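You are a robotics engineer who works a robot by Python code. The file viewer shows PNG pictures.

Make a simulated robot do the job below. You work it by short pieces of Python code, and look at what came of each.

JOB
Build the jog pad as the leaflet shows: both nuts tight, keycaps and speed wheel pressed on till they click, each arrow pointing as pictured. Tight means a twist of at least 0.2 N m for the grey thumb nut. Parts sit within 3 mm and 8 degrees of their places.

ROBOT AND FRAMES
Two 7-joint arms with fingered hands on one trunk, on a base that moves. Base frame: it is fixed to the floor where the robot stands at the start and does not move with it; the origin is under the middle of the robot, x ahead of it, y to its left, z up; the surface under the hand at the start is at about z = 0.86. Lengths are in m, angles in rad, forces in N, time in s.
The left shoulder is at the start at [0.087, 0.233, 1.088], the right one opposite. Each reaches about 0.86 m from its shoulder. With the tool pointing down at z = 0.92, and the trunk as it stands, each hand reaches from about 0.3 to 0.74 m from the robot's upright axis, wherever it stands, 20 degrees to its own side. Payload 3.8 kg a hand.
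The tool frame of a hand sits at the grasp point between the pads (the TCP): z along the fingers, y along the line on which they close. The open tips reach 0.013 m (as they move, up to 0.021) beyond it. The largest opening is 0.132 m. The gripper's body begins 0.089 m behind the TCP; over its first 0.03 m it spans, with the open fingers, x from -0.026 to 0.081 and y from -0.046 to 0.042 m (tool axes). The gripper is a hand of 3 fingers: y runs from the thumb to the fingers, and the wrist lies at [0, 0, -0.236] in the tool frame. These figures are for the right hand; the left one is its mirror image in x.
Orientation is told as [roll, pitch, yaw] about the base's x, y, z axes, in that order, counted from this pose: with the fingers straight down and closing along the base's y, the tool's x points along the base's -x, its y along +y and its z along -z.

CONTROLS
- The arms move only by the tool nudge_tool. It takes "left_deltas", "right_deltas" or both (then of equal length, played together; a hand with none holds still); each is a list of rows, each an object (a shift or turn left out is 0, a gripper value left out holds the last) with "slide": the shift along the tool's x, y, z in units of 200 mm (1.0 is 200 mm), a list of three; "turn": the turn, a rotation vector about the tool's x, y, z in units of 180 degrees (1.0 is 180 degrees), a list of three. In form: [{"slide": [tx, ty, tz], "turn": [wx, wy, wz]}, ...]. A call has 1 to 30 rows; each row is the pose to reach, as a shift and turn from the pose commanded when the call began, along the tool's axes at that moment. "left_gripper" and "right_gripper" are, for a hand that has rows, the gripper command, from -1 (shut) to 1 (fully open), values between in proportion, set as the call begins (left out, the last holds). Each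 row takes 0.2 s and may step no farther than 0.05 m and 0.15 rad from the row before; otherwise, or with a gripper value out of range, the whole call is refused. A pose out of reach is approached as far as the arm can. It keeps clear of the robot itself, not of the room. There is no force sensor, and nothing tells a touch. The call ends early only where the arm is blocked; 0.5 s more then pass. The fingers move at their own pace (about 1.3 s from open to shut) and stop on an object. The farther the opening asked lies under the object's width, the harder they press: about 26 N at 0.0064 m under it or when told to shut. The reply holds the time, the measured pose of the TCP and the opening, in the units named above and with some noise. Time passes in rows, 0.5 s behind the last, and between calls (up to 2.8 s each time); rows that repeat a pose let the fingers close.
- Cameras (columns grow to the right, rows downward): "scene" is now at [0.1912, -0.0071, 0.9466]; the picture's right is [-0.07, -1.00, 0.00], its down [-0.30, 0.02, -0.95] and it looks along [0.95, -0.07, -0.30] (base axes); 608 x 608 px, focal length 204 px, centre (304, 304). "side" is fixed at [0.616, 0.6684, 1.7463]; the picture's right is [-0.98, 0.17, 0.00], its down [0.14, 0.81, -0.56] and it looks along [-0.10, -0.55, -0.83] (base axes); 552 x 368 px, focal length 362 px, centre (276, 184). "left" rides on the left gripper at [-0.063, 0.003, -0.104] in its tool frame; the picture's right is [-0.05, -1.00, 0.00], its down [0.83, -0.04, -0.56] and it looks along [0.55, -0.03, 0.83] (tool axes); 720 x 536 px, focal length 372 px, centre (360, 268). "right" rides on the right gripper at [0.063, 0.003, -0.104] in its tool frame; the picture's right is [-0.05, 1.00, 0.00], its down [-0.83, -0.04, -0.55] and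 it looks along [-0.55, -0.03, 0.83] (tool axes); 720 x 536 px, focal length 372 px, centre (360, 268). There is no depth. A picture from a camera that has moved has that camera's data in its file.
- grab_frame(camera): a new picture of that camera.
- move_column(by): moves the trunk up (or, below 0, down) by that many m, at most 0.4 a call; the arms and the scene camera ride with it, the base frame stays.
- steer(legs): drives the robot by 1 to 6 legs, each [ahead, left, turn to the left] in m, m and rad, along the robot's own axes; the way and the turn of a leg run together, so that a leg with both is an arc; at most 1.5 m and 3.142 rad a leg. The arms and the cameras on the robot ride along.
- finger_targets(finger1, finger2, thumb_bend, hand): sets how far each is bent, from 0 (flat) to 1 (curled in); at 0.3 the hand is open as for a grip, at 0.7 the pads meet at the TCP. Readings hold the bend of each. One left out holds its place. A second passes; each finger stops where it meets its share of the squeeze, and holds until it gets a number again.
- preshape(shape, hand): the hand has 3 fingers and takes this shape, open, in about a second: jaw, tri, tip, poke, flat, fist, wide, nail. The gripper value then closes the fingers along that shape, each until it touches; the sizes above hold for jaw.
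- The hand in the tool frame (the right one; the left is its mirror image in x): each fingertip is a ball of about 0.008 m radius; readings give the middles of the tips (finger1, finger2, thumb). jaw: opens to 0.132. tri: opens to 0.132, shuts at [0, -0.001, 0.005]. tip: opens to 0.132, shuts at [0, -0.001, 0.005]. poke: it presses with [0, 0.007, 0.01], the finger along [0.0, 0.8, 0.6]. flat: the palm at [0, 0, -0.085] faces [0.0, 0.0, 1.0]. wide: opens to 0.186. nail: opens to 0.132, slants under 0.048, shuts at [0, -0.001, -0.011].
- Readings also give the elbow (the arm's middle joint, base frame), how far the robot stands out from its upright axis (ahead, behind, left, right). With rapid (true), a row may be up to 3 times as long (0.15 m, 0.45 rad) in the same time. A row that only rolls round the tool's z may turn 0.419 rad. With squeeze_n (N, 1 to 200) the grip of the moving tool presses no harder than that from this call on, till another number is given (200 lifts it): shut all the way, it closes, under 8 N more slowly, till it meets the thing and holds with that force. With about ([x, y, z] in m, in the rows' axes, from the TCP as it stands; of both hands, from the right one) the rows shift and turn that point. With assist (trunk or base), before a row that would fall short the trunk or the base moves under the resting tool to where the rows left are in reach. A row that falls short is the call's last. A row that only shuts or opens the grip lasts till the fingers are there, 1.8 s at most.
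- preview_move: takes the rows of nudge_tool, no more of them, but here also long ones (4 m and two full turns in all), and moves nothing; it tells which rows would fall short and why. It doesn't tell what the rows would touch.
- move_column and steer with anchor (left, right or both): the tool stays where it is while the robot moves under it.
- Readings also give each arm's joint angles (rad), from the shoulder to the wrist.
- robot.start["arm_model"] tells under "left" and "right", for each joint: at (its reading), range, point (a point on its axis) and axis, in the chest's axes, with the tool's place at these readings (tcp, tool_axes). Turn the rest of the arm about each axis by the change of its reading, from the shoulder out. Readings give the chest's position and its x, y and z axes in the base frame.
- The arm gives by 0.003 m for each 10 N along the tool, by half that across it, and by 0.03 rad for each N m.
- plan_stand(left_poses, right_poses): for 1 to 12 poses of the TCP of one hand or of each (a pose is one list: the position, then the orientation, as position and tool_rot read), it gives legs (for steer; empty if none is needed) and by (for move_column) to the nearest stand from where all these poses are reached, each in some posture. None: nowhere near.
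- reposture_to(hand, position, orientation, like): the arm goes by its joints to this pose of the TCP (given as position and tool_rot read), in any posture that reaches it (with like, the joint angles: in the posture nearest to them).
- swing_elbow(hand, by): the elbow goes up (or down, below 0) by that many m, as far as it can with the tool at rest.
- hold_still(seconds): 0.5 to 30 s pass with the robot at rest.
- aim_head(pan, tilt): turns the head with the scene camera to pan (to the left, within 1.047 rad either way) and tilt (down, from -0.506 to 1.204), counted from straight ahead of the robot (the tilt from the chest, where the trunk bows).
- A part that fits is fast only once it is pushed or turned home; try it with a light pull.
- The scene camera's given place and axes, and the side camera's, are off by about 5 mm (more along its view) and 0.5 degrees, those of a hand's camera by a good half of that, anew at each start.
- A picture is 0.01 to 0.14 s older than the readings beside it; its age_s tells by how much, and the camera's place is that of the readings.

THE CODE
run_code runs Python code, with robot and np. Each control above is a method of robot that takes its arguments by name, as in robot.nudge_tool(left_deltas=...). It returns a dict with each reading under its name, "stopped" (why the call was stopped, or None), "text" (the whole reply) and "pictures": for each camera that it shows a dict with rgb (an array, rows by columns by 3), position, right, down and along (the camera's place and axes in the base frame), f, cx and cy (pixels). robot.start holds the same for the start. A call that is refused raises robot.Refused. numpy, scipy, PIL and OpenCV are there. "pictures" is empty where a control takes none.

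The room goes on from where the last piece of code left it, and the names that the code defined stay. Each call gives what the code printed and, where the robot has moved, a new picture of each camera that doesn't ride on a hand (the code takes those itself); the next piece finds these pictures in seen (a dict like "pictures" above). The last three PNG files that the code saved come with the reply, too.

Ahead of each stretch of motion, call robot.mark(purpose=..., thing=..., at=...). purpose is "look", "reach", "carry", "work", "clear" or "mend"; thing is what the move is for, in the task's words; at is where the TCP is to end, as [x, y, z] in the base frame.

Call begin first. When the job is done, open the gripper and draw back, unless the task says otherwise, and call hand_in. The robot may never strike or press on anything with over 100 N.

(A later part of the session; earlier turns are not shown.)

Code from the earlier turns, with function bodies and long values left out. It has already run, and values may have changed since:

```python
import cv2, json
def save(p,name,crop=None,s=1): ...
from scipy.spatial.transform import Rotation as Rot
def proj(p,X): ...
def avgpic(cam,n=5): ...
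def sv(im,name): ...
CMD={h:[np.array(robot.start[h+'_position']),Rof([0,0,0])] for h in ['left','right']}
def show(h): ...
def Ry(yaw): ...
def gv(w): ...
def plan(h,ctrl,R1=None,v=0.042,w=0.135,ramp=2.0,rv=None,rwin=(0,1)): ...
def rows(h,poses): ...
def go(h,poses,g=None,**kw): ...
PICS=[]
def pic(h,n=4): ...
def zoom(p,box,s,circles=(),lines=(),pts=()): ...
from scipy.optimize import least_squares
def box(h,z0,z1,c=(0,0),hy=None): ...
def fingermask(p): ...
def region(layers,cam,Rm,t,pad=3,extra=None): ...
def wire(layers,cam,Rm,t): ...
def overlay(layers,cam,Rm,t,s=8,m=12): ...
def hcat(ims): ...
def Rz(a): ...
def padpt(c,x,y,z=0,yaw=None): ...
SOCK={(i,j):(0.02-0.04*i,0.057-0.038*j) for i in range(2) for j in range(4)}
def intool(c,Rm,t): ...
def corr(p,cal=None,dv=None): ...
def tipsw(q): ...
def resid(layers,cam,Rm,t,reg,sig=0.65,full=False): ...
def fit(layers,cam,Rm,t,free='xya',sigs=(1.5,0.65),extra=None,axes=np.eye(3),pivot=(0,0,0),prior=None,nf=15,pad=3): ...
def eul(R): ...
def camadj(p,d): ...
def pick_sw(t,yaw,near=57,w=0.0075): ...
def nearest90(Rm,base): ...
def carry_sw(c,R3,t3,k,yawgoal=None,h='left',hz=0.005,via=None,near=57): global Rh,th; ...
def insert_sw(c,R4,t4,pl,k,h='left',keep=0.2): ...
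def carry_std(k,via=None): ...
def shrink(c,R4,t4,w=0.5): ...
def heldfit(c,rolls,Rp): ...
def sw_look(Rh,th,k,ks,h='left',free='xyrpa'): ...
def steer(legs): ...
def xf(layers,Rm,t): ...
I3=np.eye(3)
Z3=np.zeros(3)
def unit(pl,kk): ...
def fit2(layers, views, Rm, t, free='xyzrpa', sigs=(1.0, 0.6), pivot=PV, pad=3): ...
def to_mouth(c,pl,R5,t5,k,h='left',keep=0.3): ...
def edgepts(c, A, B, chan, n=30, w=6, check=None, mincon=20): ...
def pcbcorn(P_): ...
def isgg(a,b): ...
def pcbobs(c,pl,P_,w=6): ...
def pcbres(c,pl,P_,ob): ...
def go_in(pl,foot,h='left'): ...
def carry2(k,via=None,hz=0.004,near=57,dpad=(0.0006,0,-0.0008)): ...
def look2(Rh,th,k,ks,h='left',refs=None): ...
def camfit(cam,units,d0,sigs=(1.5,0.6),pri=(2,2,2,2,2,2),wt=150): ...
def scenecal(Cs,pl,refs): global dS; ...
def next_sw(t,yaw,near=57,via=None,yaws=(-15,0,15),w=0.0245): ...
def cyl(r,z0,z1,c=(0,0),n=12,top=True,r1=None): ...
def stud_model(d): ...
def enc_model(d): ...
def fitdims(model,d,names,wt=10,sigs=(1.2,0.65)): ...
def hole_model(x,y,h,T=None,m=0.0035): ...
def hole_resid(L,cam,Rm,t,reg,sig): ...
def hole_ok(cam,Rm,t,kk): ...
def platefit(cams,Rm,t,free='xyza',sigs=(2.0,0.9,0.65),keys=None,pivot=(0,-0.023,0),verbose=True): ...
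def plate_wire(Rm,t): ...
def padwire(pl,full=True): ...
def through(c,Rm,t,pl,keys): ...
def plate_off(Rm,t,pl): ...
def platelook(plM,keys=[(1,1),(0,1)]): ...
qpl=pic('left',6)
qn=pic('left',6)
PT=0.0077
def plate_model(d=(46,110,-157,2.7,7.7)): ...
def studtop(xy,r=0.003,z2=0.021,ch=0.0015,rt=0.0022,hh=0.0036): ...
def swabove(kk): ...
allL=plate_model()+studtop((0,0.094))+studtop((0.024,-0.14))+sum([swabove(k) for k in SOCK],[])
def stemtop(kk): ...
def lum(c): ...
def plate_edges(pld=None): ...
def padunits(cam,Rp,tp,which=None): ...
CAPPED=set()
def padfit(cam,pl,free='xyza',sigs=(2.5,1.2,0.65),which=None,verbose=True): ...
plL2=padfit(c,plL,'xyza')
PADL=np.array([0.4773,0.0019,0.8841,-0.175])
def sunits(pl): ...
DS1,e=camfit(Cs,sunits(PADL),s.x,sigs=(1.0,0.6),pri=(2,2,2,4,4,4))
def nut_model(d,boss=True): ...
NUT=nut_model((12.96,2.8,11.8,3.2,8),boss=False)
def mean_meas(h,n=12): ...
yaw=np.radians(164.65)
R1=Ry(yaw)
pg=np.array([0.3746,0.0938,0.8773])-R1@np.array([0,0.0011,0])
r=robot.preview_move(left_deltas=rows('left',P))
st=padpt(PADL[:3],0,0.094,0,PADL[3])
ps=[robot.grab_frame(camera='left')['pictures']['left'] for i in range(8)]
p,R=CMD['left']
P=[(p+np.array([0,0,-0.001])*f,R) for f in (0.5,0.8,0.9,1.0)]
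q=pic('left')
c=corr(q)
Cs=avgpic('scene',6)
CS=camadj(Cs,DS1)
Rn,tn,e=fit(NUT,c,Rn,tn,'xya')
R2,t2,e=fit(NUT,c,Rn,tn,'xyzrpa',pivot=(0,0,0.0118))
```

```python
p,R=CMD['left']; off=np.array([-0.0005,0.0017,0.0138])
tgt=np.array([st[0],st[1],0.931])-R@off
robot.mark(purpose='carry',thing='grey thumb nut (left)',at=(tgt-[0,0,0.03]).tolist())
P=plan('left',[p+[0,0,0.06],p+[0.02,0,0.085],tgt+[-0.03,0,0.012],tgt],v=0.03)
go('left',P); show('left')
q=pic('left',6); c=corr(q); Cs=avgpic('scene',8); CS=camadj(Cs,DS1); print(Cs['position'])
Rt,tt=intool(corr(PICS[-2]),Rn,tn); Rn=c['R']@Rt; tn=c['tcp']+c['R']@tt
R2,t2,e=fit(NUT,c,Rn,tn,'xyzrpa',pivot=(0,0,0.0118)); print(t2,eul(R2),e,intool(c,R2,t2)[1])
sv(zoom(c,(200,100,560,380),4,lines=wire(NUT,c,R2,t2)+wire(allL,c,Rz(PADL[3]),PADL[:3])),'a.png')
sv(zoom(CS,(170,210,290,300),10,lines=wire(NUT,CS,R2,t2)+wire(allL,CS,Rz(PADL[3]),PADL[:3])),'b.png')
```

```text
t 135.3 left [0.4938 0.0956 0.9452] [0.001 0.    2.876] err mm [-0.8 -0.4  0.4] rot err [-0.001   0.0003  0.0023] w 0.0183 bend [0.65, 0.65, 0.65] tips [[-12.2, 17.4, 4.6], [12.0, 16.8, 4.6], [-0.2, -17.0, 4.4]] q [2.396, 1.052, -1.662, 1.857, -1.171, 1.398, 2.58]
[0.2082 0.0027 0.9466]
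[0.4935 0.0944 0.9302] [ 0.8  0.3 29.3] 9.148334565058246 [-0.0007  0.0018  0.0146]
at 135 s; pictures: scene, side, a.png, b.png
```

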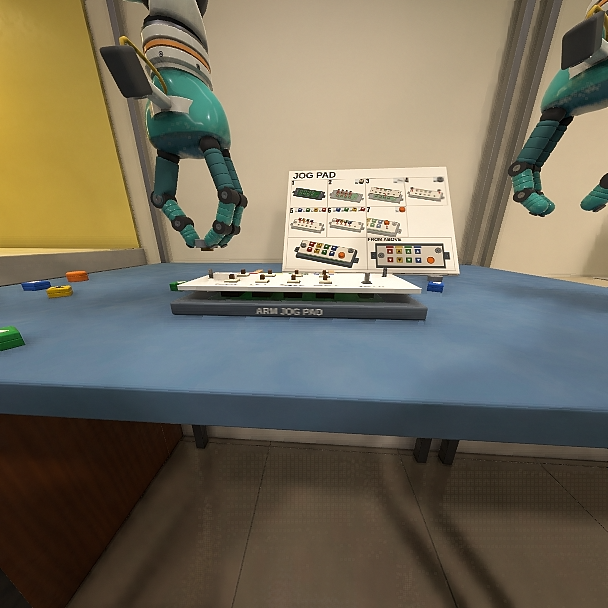

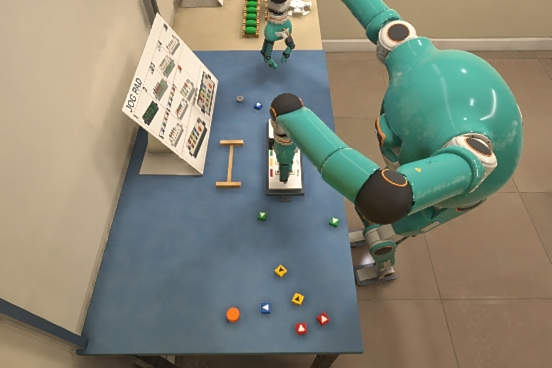

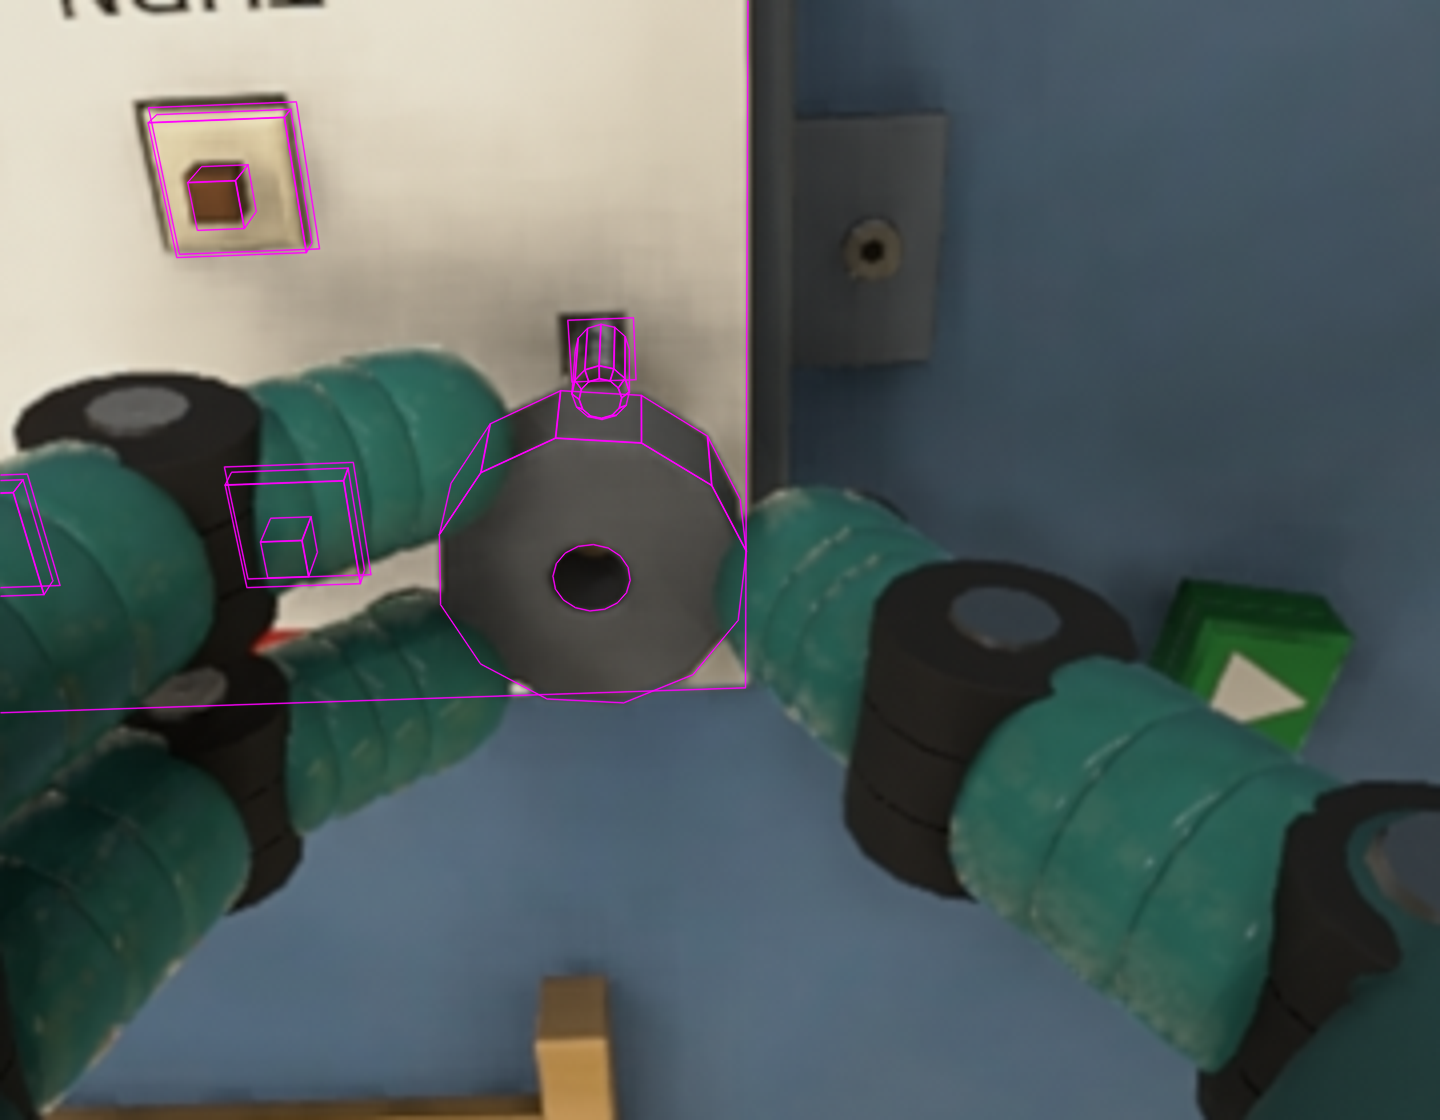

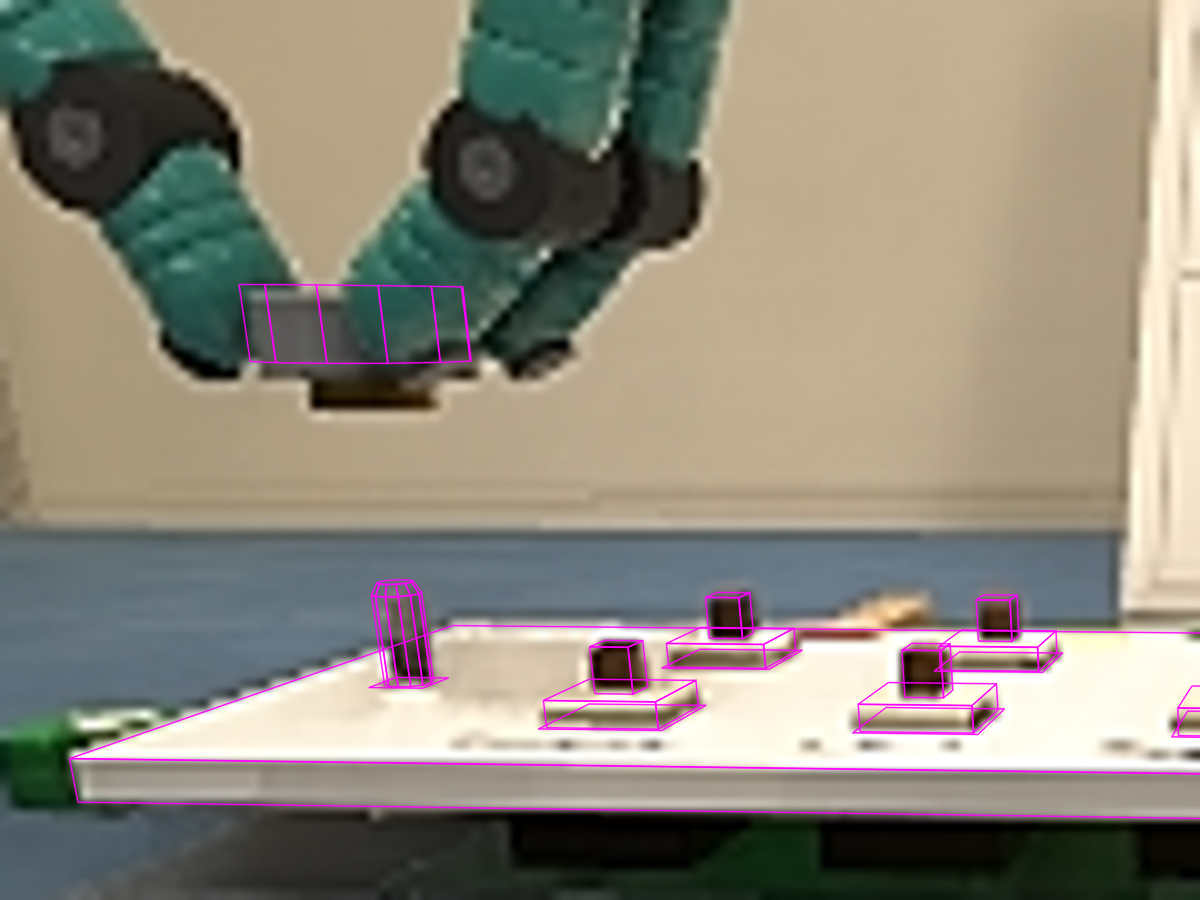

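```python
def maskof(cam,layers,Rm,t,pad=3):
    m=np.zeros(cam['rgb'].shape[:2],np.uint8)
    for L in layers:
        for F in L: cv2.fillConvexPoly(m,np.round(proj(cam,F@Rm.T+t)-.5).astype(np.int32),1)
    return cv2.dilate(m,cv2.getStructuringElement(cv2.MORPH_ELLIPSE,(2*pad+1,2*pad+1)))>0
c['fm']=fingermask(c)|maskof(c,NUT,R2,t2,2)
print([u[0] for u in padunits(c,Rz(PADL[3]),PADL[:3])])
pl=padfit(c,PADL,'xya',sigs=(1.5,0.65)); pl2=padfit(c,pl,'xyza',sigs=(0.65,))
for z in (0.8831,0.8841,0.8851):
    L=studtop((0,0.094),z2=0.020)
    R_,t_,e=fit(L,c,Rz(pl[3]),np.r_[pl[:2],z],'xy',sigs=(1,0.65,)); print(z,padpt(t_,0,0.094,0,pl[3]),round(e,1))
sv(hcat([zoom(c,(325,165,375,215),14),zoom(c,(325,165,375,215),14,lines=wire(L,c,R_,t_))]),'a.png')
save(c,'b.png',s=1.5)
```

```text
[(0, 2), (0, 3), (1, 0), (1, 1), (1, 2)]
pad [ 0.4769  0.0017  0.8841 -0.1744] [(0, 2), (0, 3), (1, 0), (1, 1), (1, 2)] 16.3
pad [ 0.4769  0.0016  0.884  -0.1744] [(0, 2), (0, 3), (1, 0), (1, 1), (1, 2)] 16.3
0.8831 [0.4932 0.0936 0.8831] 7.8
0.8841 [0.4929 0.0937 0.8841] 7.7
0.8851 [0.4925 0.0938 0.8851] 7.7
at 135 s; pictures: a.png, b.png
```

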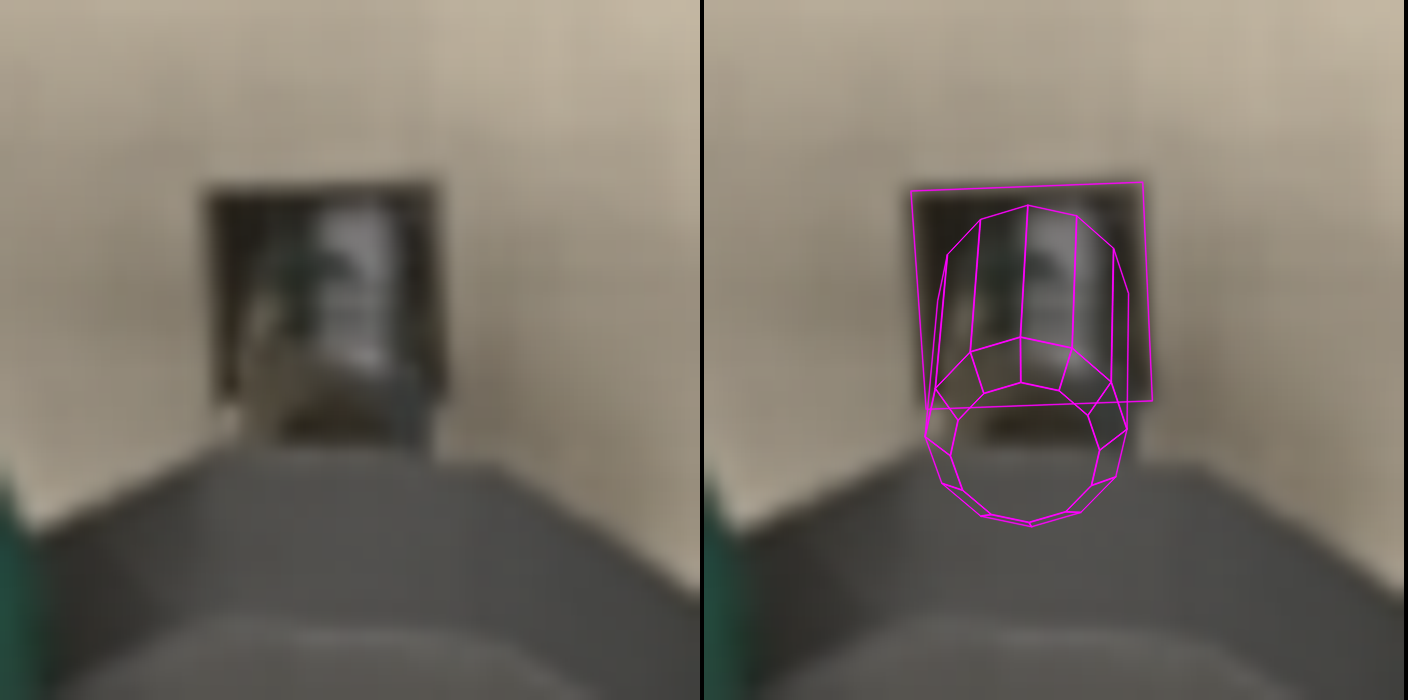

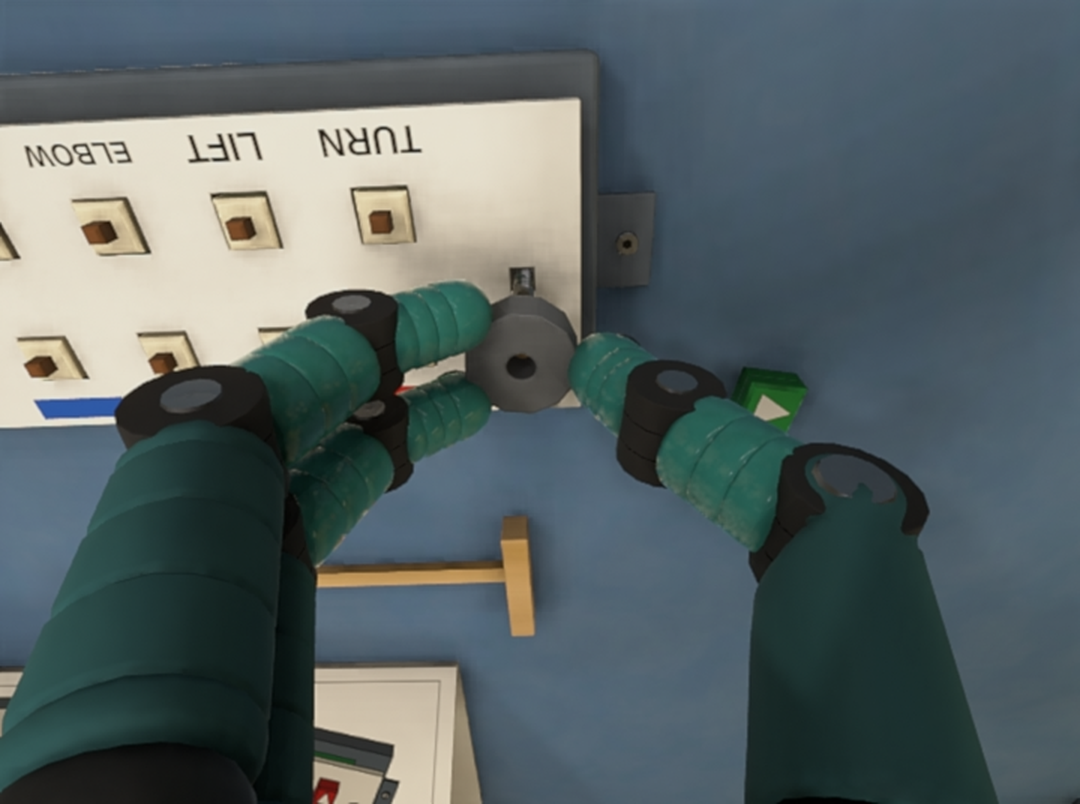

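```python
def scal(Cs,pl,d0=None):
    d,e=camfit(Cs,sunits(pl),DS1 if d0 is None else d0,sigs=(1.2,0.6),pri=(1.5,1.5,1.5,3,3,3)); C=camadj(Cs,d); C['fm']=fingermask(C); print('scene',d.round(1),round(e,1)); return C
CS=scal(Cs,pl)
c['fm']=fingermask(c)
def nm(x): return [cyl(x[0]*1e-3,(2.8-x[1])*1e-3,0.0028,n=16,top=False)]+NUT
x0=np.r_[8,3.5,t2*1000,0,0,29.3]
def pose(x): 
    Rm=Rot.from_euler('xyz',x[5:8],degrees=True).as_matrix(); return Rm,x[2:5]*1e-3
for sig in (1.0,0.6):
    regs=[region(nm(x0),cam,*pose(x0),pad=3) for cam in (c,CS)]
    s=least_squares(lambda x:np.r_[np.concatenate([w*resid(nm(x),cam,*pose(x),r,sig) for cam,r,w in zip((c,CS),regs,(1,1))]),x[5:7]*30],x0,loss='soft_l1',f_scale=10,x_scale=0.5,max_nfev=30); x0=s.x; print(x0.round(2),np.sqrt(np.mean(s.fun**2)))
sv(hcat([overlay(nm(x0),c,*pose(x0),s=8,m=8),overlay(nm(x0),CS,*pose(x0),s=24,m=6)]),'a.png')
print(intool(c,*pose(x0))[1])
# stud seen from scene
for z2 in (0.019,0.020,0.021):
    L=xf(plate_model(),I3,Z3)+studtop((0,0.094),z2=z2)
    reg=region(L[1:],CS,Rz(pl[3]),pl[:3],pad=3)
    print(z2,[np.sqrt(np.mean(resid(L[:1]+studtop((0,0.094+dy),z2=z2),CS,Rz(pl[3]),pl[:3],reg,0.6)**2)).round(2) for dy in (-0.001,-0.0005,0,0.0005,0.001)])
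```

```text
scene [ 4.2  1.3 -3.3 -0.4  6.9 -8.2] 19.8
[  7.76   5.15 493.87  94.37 929.54   0.91   0.21  29.29] 10.516248227060299
[  8.18   4.95 493.95  94.36 929.32   0.99   0.23  29.47] 10.201828086269368
[-0.0002  0.0017  0.0155]
0.019 [np.float64(20.26), np.float64(20.55), np.float64(20.73), np.float64(22.6), np.float64(26.61)]
0.02 [np.float64(19.88), np.float64(20.14), np.float64(20.39), np.float64(22.3), np.float64(26.07)]
0.021 [np.float64(18.93), np.float64(19.23), np.float64(19.5), np.float64(21.3), np.float64(24.87)]
at 135 s; pictures: a.png
```

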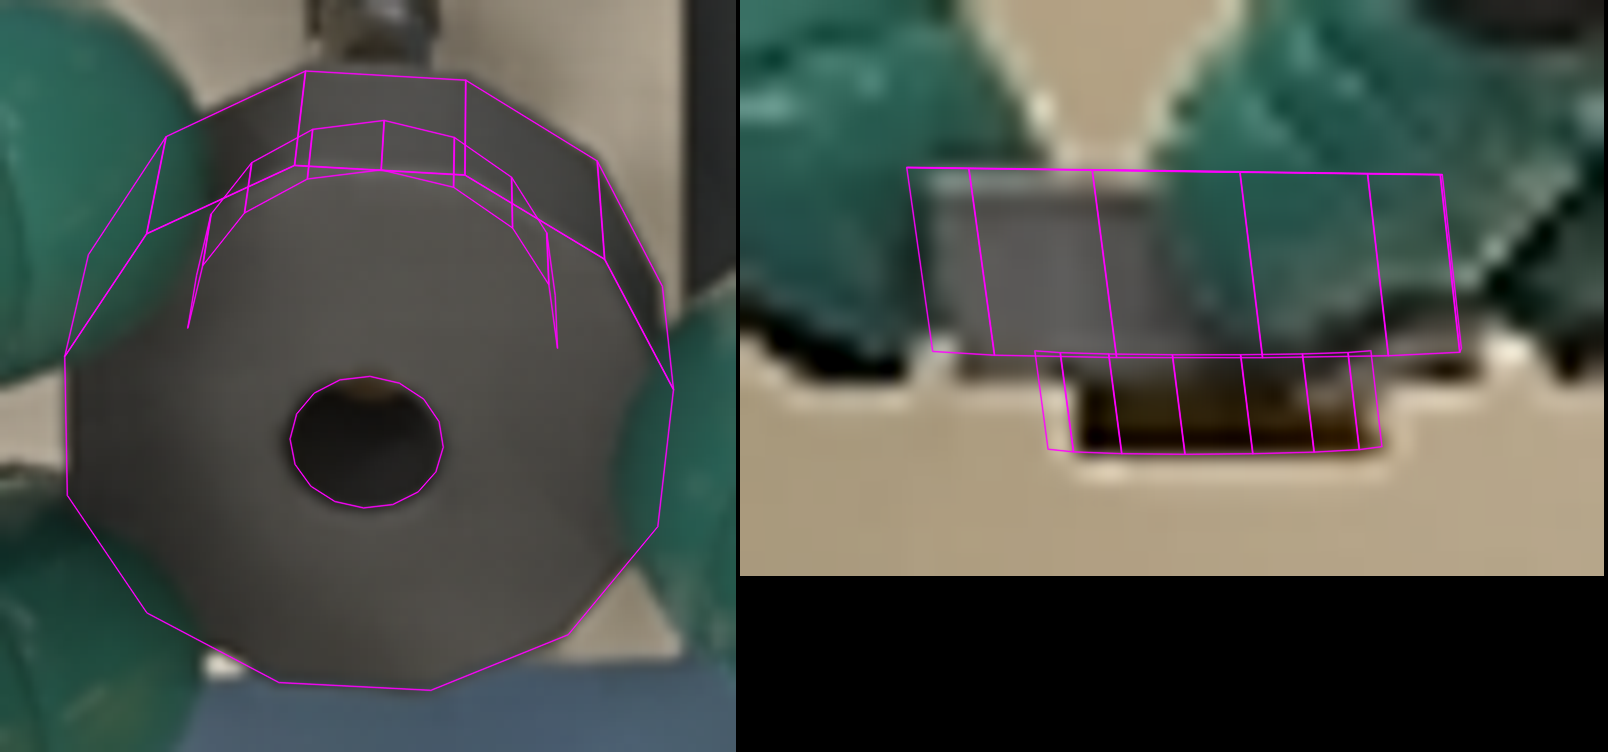

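```python
NOFF=np.array([-0.0001,0.0017,0.0158]); STL=np.array([0.4932,0.0941])
p,R=CMD['left']; tgt=np.r_[STL-(R@NOFF)[:2],0.918]; print(tgt-p)
P=plan('left',[np.r_[tgt[:2],0.935],np.r_[tgt[:2],0.928],tgt],v=0.007)
go('left',P); show('left')
def look(h,n=5,sc=True):
    global q,c,Cs,CS
    q=pic(h,n); c=corr(q)
    if sc: Cs=avgpic('scene',6); CS=camadj(Cs,DS1)
look('left')
Rn=c['R']@Rt; tn=c['tcp']+c['R']@NOFF
R2,t2,e=fit(NUT,c,Rn,tn,'xyzrpa',pivot=(0,0,0.0118)); print(t2,eul(R2),e,intool(c,R2,t2)[1])
c['fm']=fingermask(c)|maskof(c,NUT,R2,t2,2); pl2=padfit(c,pl,'xyza',sigs=(1.5,0.65))
sv(hcat([zoom(c,(240,170,480,350),4),zoom(CS,(175,240,255,295),12)]),'a.png')
```

```text
[-0.0009 -0.0003 -0.0268]
t 136.9 left [0.4913 0.0942 0.9199] [0.001 0.002 2.876] err mm [-2.4 -1.5  1.9] rot err [-0.0015 -0.0017  0.0023] w 0.0183 bend [0.65, 0.65, 0.65] tips [[-12.2, 17.4, 4.6], [12.0, 16.8, 4.6], [-0.2, -17.0, 4.4]] q [2.354, 1.044, -1.679, 1.885, -1.22, 1.349, 2.606]
[0.4921 0.0944 0.9043] [ 1.7  0.6 28.6] 4.607209567976801 [-0.0012  0.0017  0.0137]
pad [ 0.4772  0.0021  0.8843 -0.1765] [(0, 0), (0, 1), (0, 2), (1, 0), (1, 1), (1, 2)] 15.7
at 137 s; pictures: scene, side, a.png
```

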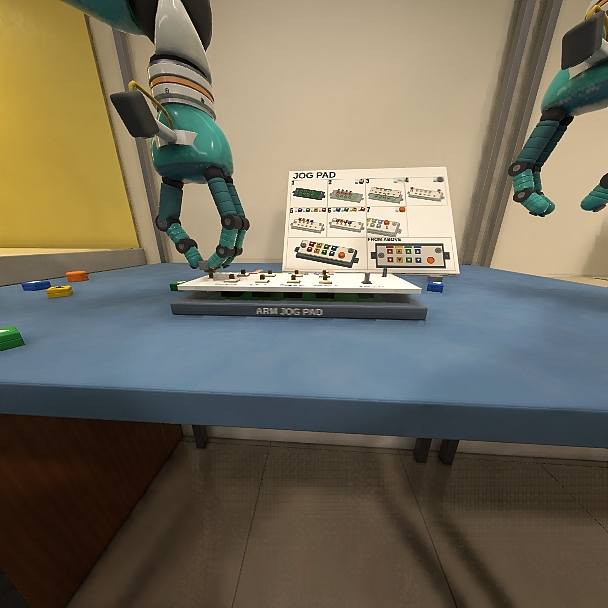

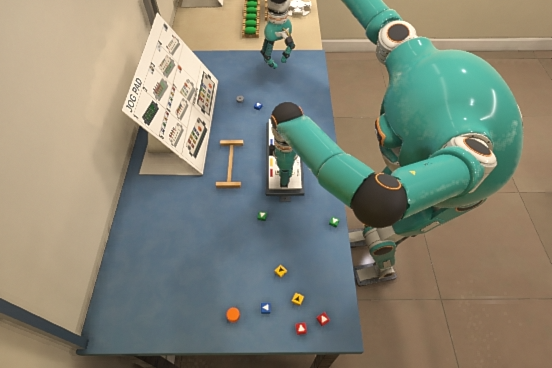

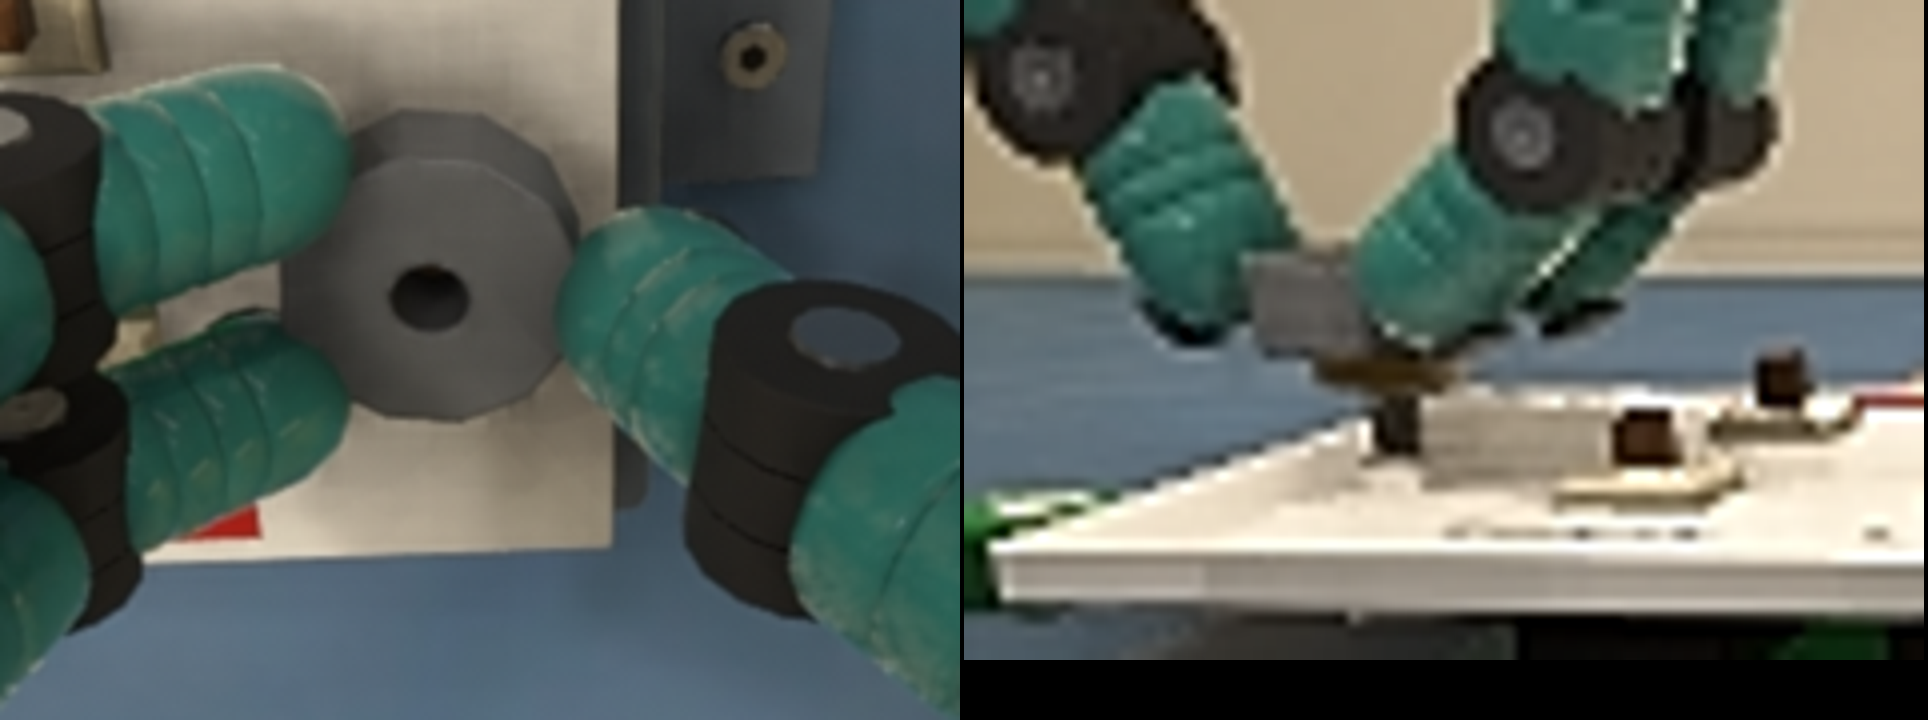

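```python
CS=scal(Cs,pl)
NB=[cyl(0.0076,-0.0008,0.0028,n=16,top=False)]+NUT
def scene_nut(CS,Rm,t,pl,bg=True):
    best=[]
    B=xf(plate_model()+studtop((0,0.094),z2=0.020),Rz(pl[3]),pl[:3])
    reg=region(NB,CS,Rm,t,pad=3)
    f=lambda x:resid(B+xf(NB,Rm,t+np.array([-0.3*x[0],0.95*x[0],x[1]])*1e-3),CS,I3,Z3,reg,0.6)
    s=least_squares(f,np.zeros(2),loss='soft_l1',f_scale=10,x_scale=0.5); return s.x,t+np.array([-0.3*s.x[0],0.95*s.x[0],s.x[1]])*1e-3
dx,ts=scene_nut(CS,Rn,tn,pl); print(dx,ts)
sv(hcat([zoom(CS,(185,250,235,290),18,lines=wire(NB,CS,Rn,ts)+wire(studtop((0,0.094),z2=0.02),CS,Rz(pl[3]),pl[:3])),zoom(CS,(185,250,235,290),18)]),'a.png')
# image change in the hand camera (nut vs fingers)
a=PICS[-2]['rgb'].astype(int);b=PICS[-1]['rgb'].astype(int)
sv(hcat([zoom(PICS[-2],(290,180,410,290),8),zoom(PICS[-1],(290,180,410,290),8)]),'b.png')
```

```text
scene [ 4.4  1.3 -3.3 -0.2  6.8 -8.3] 20.6
[-0.9748 -0.59  ] [0.4935 0.0932 0.9016]
at 137 s; pictures: a.png, b.png
```

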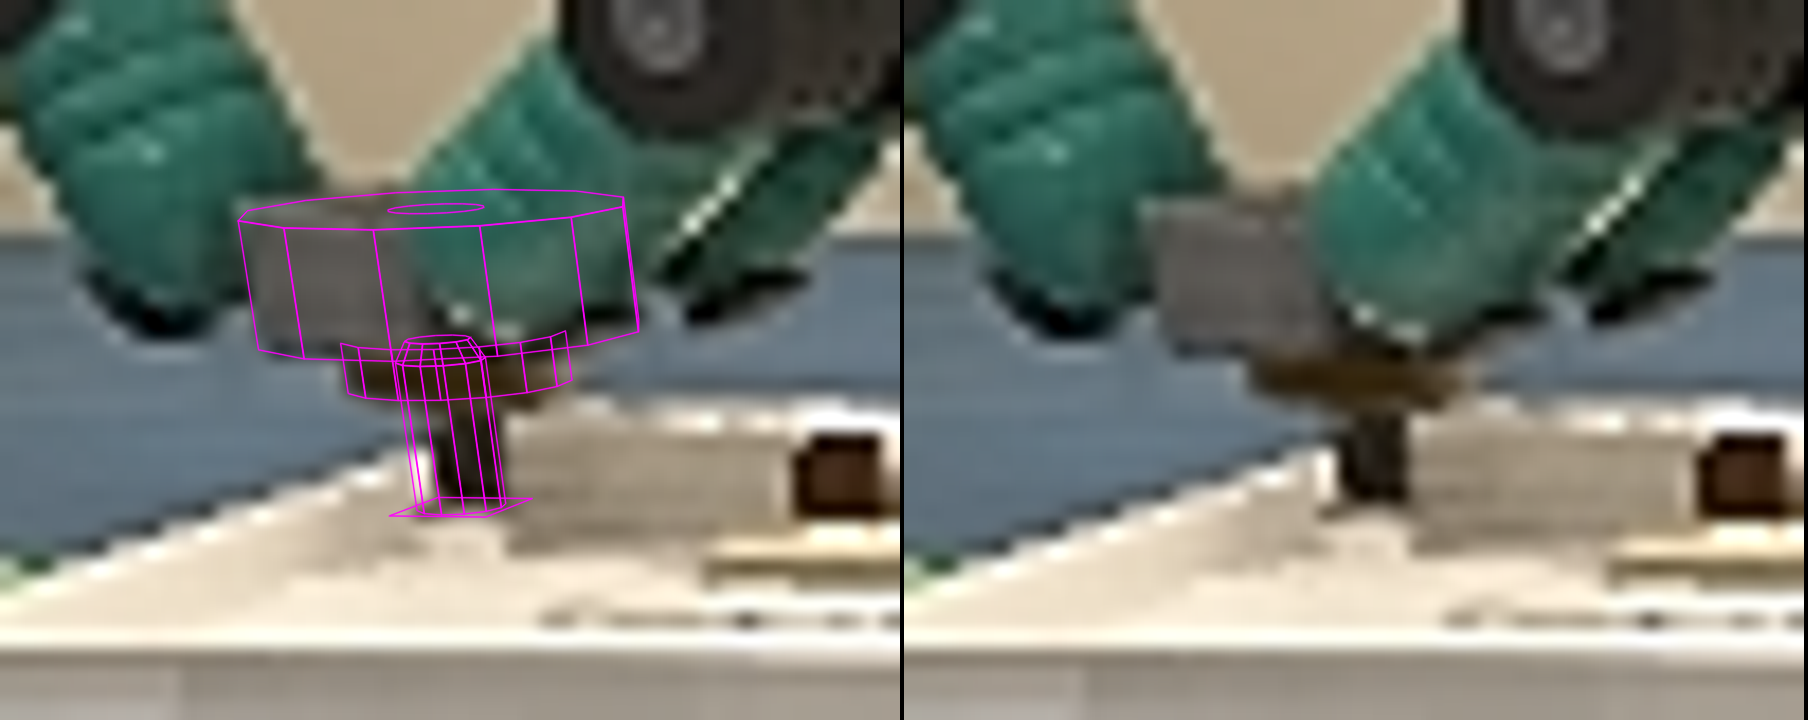

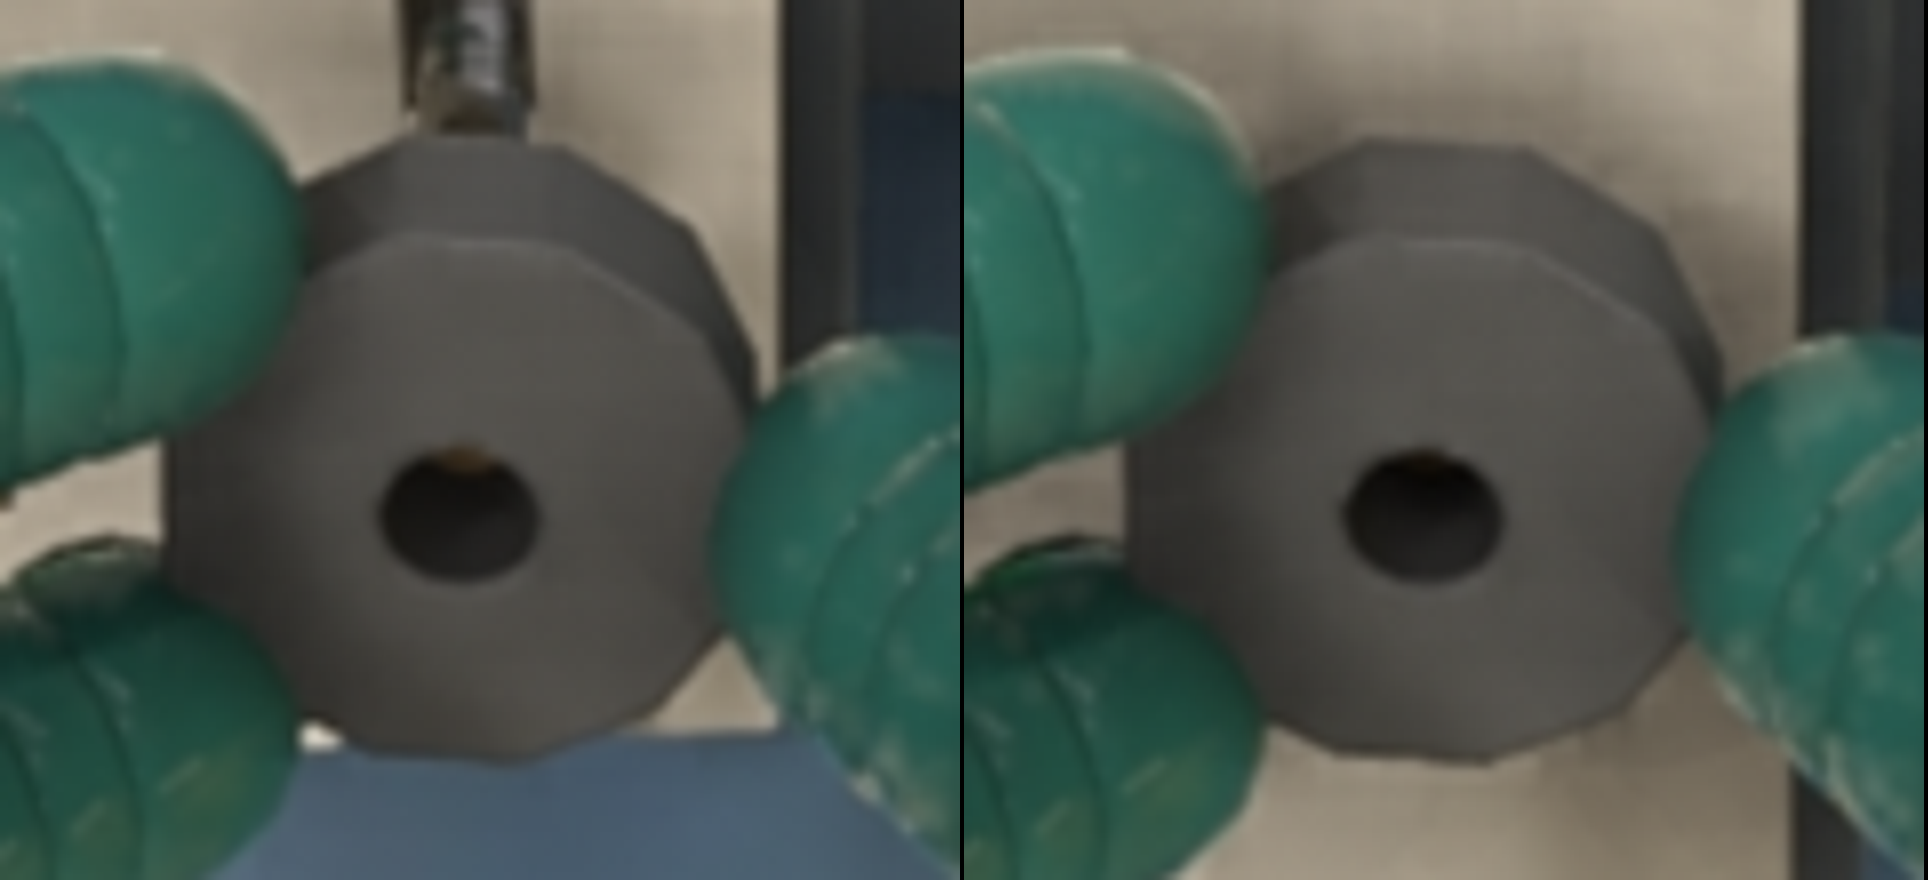

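```python
p,R=CMD['left']
go('left',[(p+np.array([0,0,-0.003])*f,R) for f in (0.4,0.8,1.0)]); show('left')
look('left')
Rn=c['R']@Rt; tn=c['tcp']+c['R']@NOFF
R2,t2,e=fit(NUT,c,Rn,tn,'xyzrpa',pivot=(0,0,0.0118)); print(t2,eul(R2),e,intool(c,R2,t2)[1])
c['fm']=fingermask(c)|maskof(c,NUT,R2,t2,2); pl2=padfit(c,pl,'xyza',sigs=(1.5,0.65))
CS=scal(Cs,pl); dx,ts=scene_nut(CS,Rn,tn,pl); print(dx,ts)
sv(hcat([zoom(c,(240,170,480,350),4),zoom(CS,(185,250,235,290),18,lines=wire(NB,CS,Rn,ts))]),'a.png')
```

```text
t 137.6 left [0.4915 0.0957 0.9175] [0.001 0.002 2.876] err mm [-2.2 -0.   2.5] rot err [-0.0015 -0.0017  0.0023] w 0.0185 bend [0.65, 0.65, 0.65] tips [[-12.2, 17.4, 4.6], [12.0, 16.8, 4.6], [-0.2, -17.0, 4.4]] q [2.351, 1.04, -1.681, 1.885, -1.223, 1.346, 2.606]
[0.492  0.0945 0.9014] [ 1.8  0.6 28.7] 3.9500601703377023 [-0.0014  0.0016  0.0136]
pad [ 0.4773  0.0016  0.8827 -0.1705] [(0, 0), (0, 1), (0, 2), (1, 0), (1, 1)] 11.3
scene [ 4.2  1.3 -3.2 -0.3  6.5 -8.2] 20.7
[ 0.3339 -0.1553] [0.4931 0.0944 0.899 ]
at 138 s; pictures: scene, side, a.png
```

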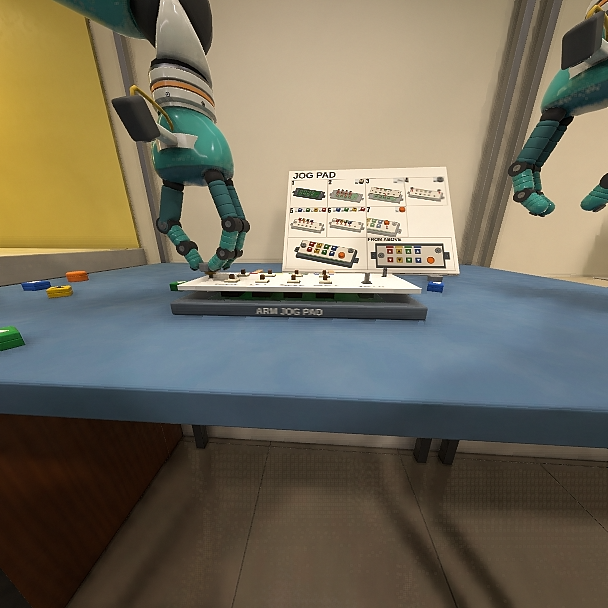

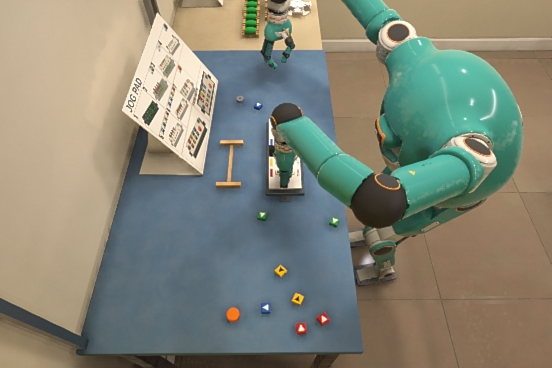

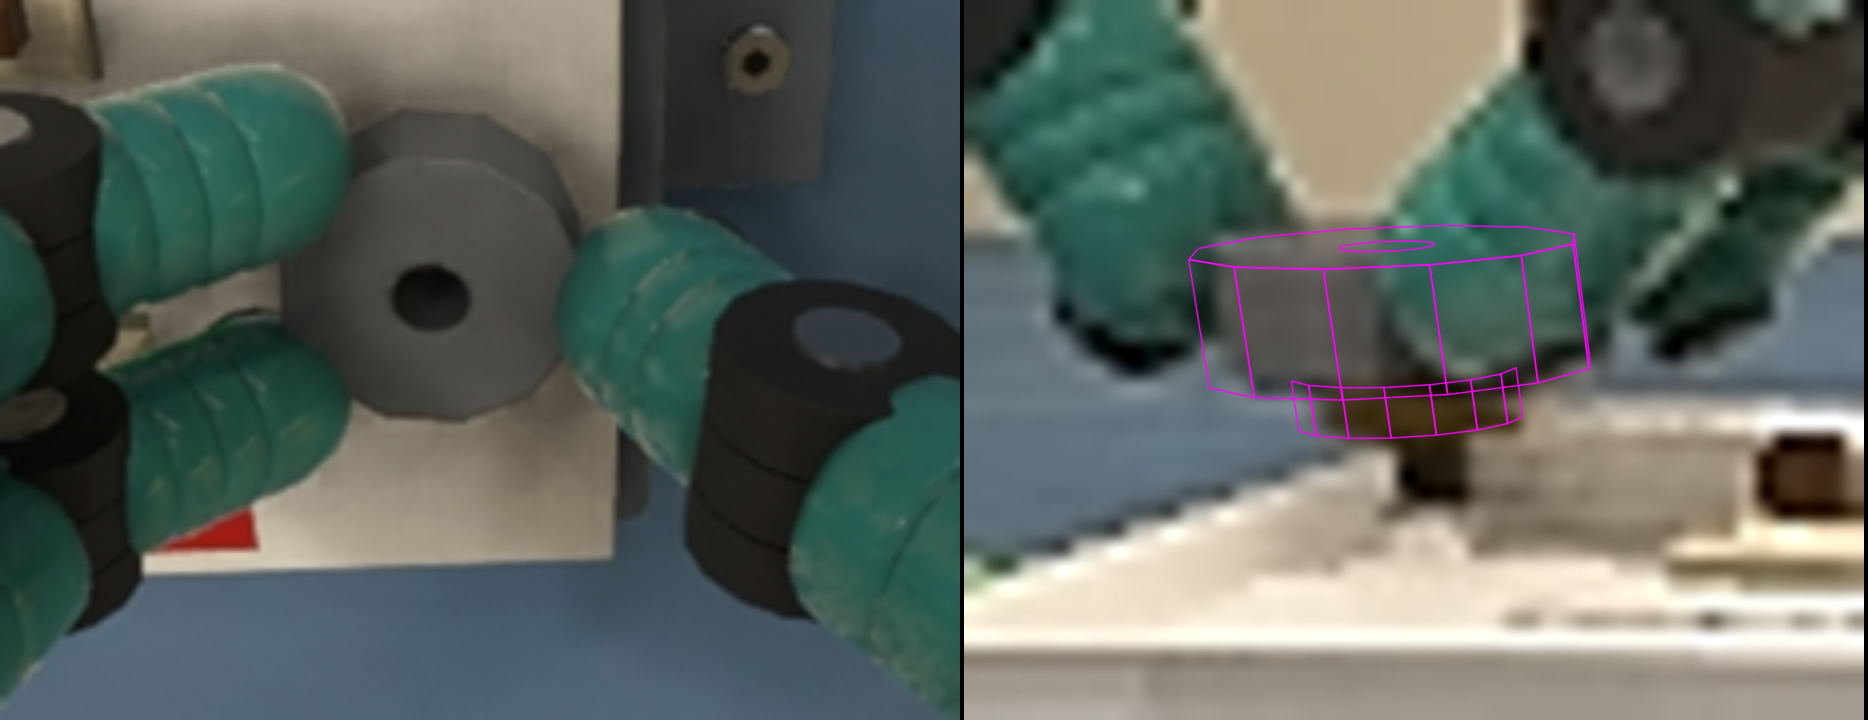

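```python
from scipy.ndimage import map_coordinates, gaussian_filter
RES=0.00025; GX=np.arange(-0.052,0.052,RES); GY=np.arange(-0.163,0.116,RES)
GA,GB=np.meshgrid(GX,GY,indexing='ij')
def gridw(pl): return np.stack([GA,GB,np.full_like(GA,PT)],-1)@Rz(pl[3]).T+pl[:3]
def occl(cam,pl,extra=None):
    m=fingermask(cam); 
    dark=cv2.dilate(m.astype(np.uint8),np.ones((25,25),np.uint8))>0
    m=dark
    Ls=sum([swabove(k)[1:] for k in SOCK],[])+[studtop((0,0.094))[1],studtop((0.024,-0.14))[1],cyl(0.005,PT,0.022,(-0.02,-0.106))]
    for k in CAPPED:
        if k in SOCK: Ls.append(box(0.0135,PT,0.028,SOCK[k]))
        elif k=='L': Ls.append(cyl(0.0135,PT,0.029,(0,0.094)))
        elif k=='R': Ls.append(cyl(0.0135,PT,0.029,(0.024,-0.14)))
        elif k=='E': Ls.append(cyl(0.018,PT,0.032,(-0.02,-0.106)))
    m=m|maskof(cam,Ls,Rz(pl[3]),pl[:3],2)
    if extra is not None: m=m|extra
    return m
def ortho(cam,pl,extra=None):
    X=gridw(pl); uv=(proj(cam,X)-.5).astype(np.float32)
    im=cv2.remap(cam['rgb'],uv[...,0],uv[...,1],cv2.INTER_CUBIC).astype(float)
    ok=cv2.remap((~occl(cam,pl,extra)).astype(np.uint8),uv[...,0],uv[...,1],cv2.INTER_NEAREST)>0
    ok&=((X-cam['position'])@cam['along'])>0.03
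    return im,ok
cq=corr(qn); im0,ok0=ortho(cq,plL2)
ch=corr(PICS[-3]); im1,ok1=ortho(ch,pl)
cp=corr(qpl); 
sv(np.vstack([(im0*np.where(ok0,1,0.4)[...,None]).astype(np.uint8)[::-1,::-1],(im1*np.where(ok1,1,0.4)[...,None]).astype(np.uint8)[::-1,::-1]]),'a.png')
save(qpl,'b.png')
```

```text
at 138 s; pictures: a.png, b.png
```

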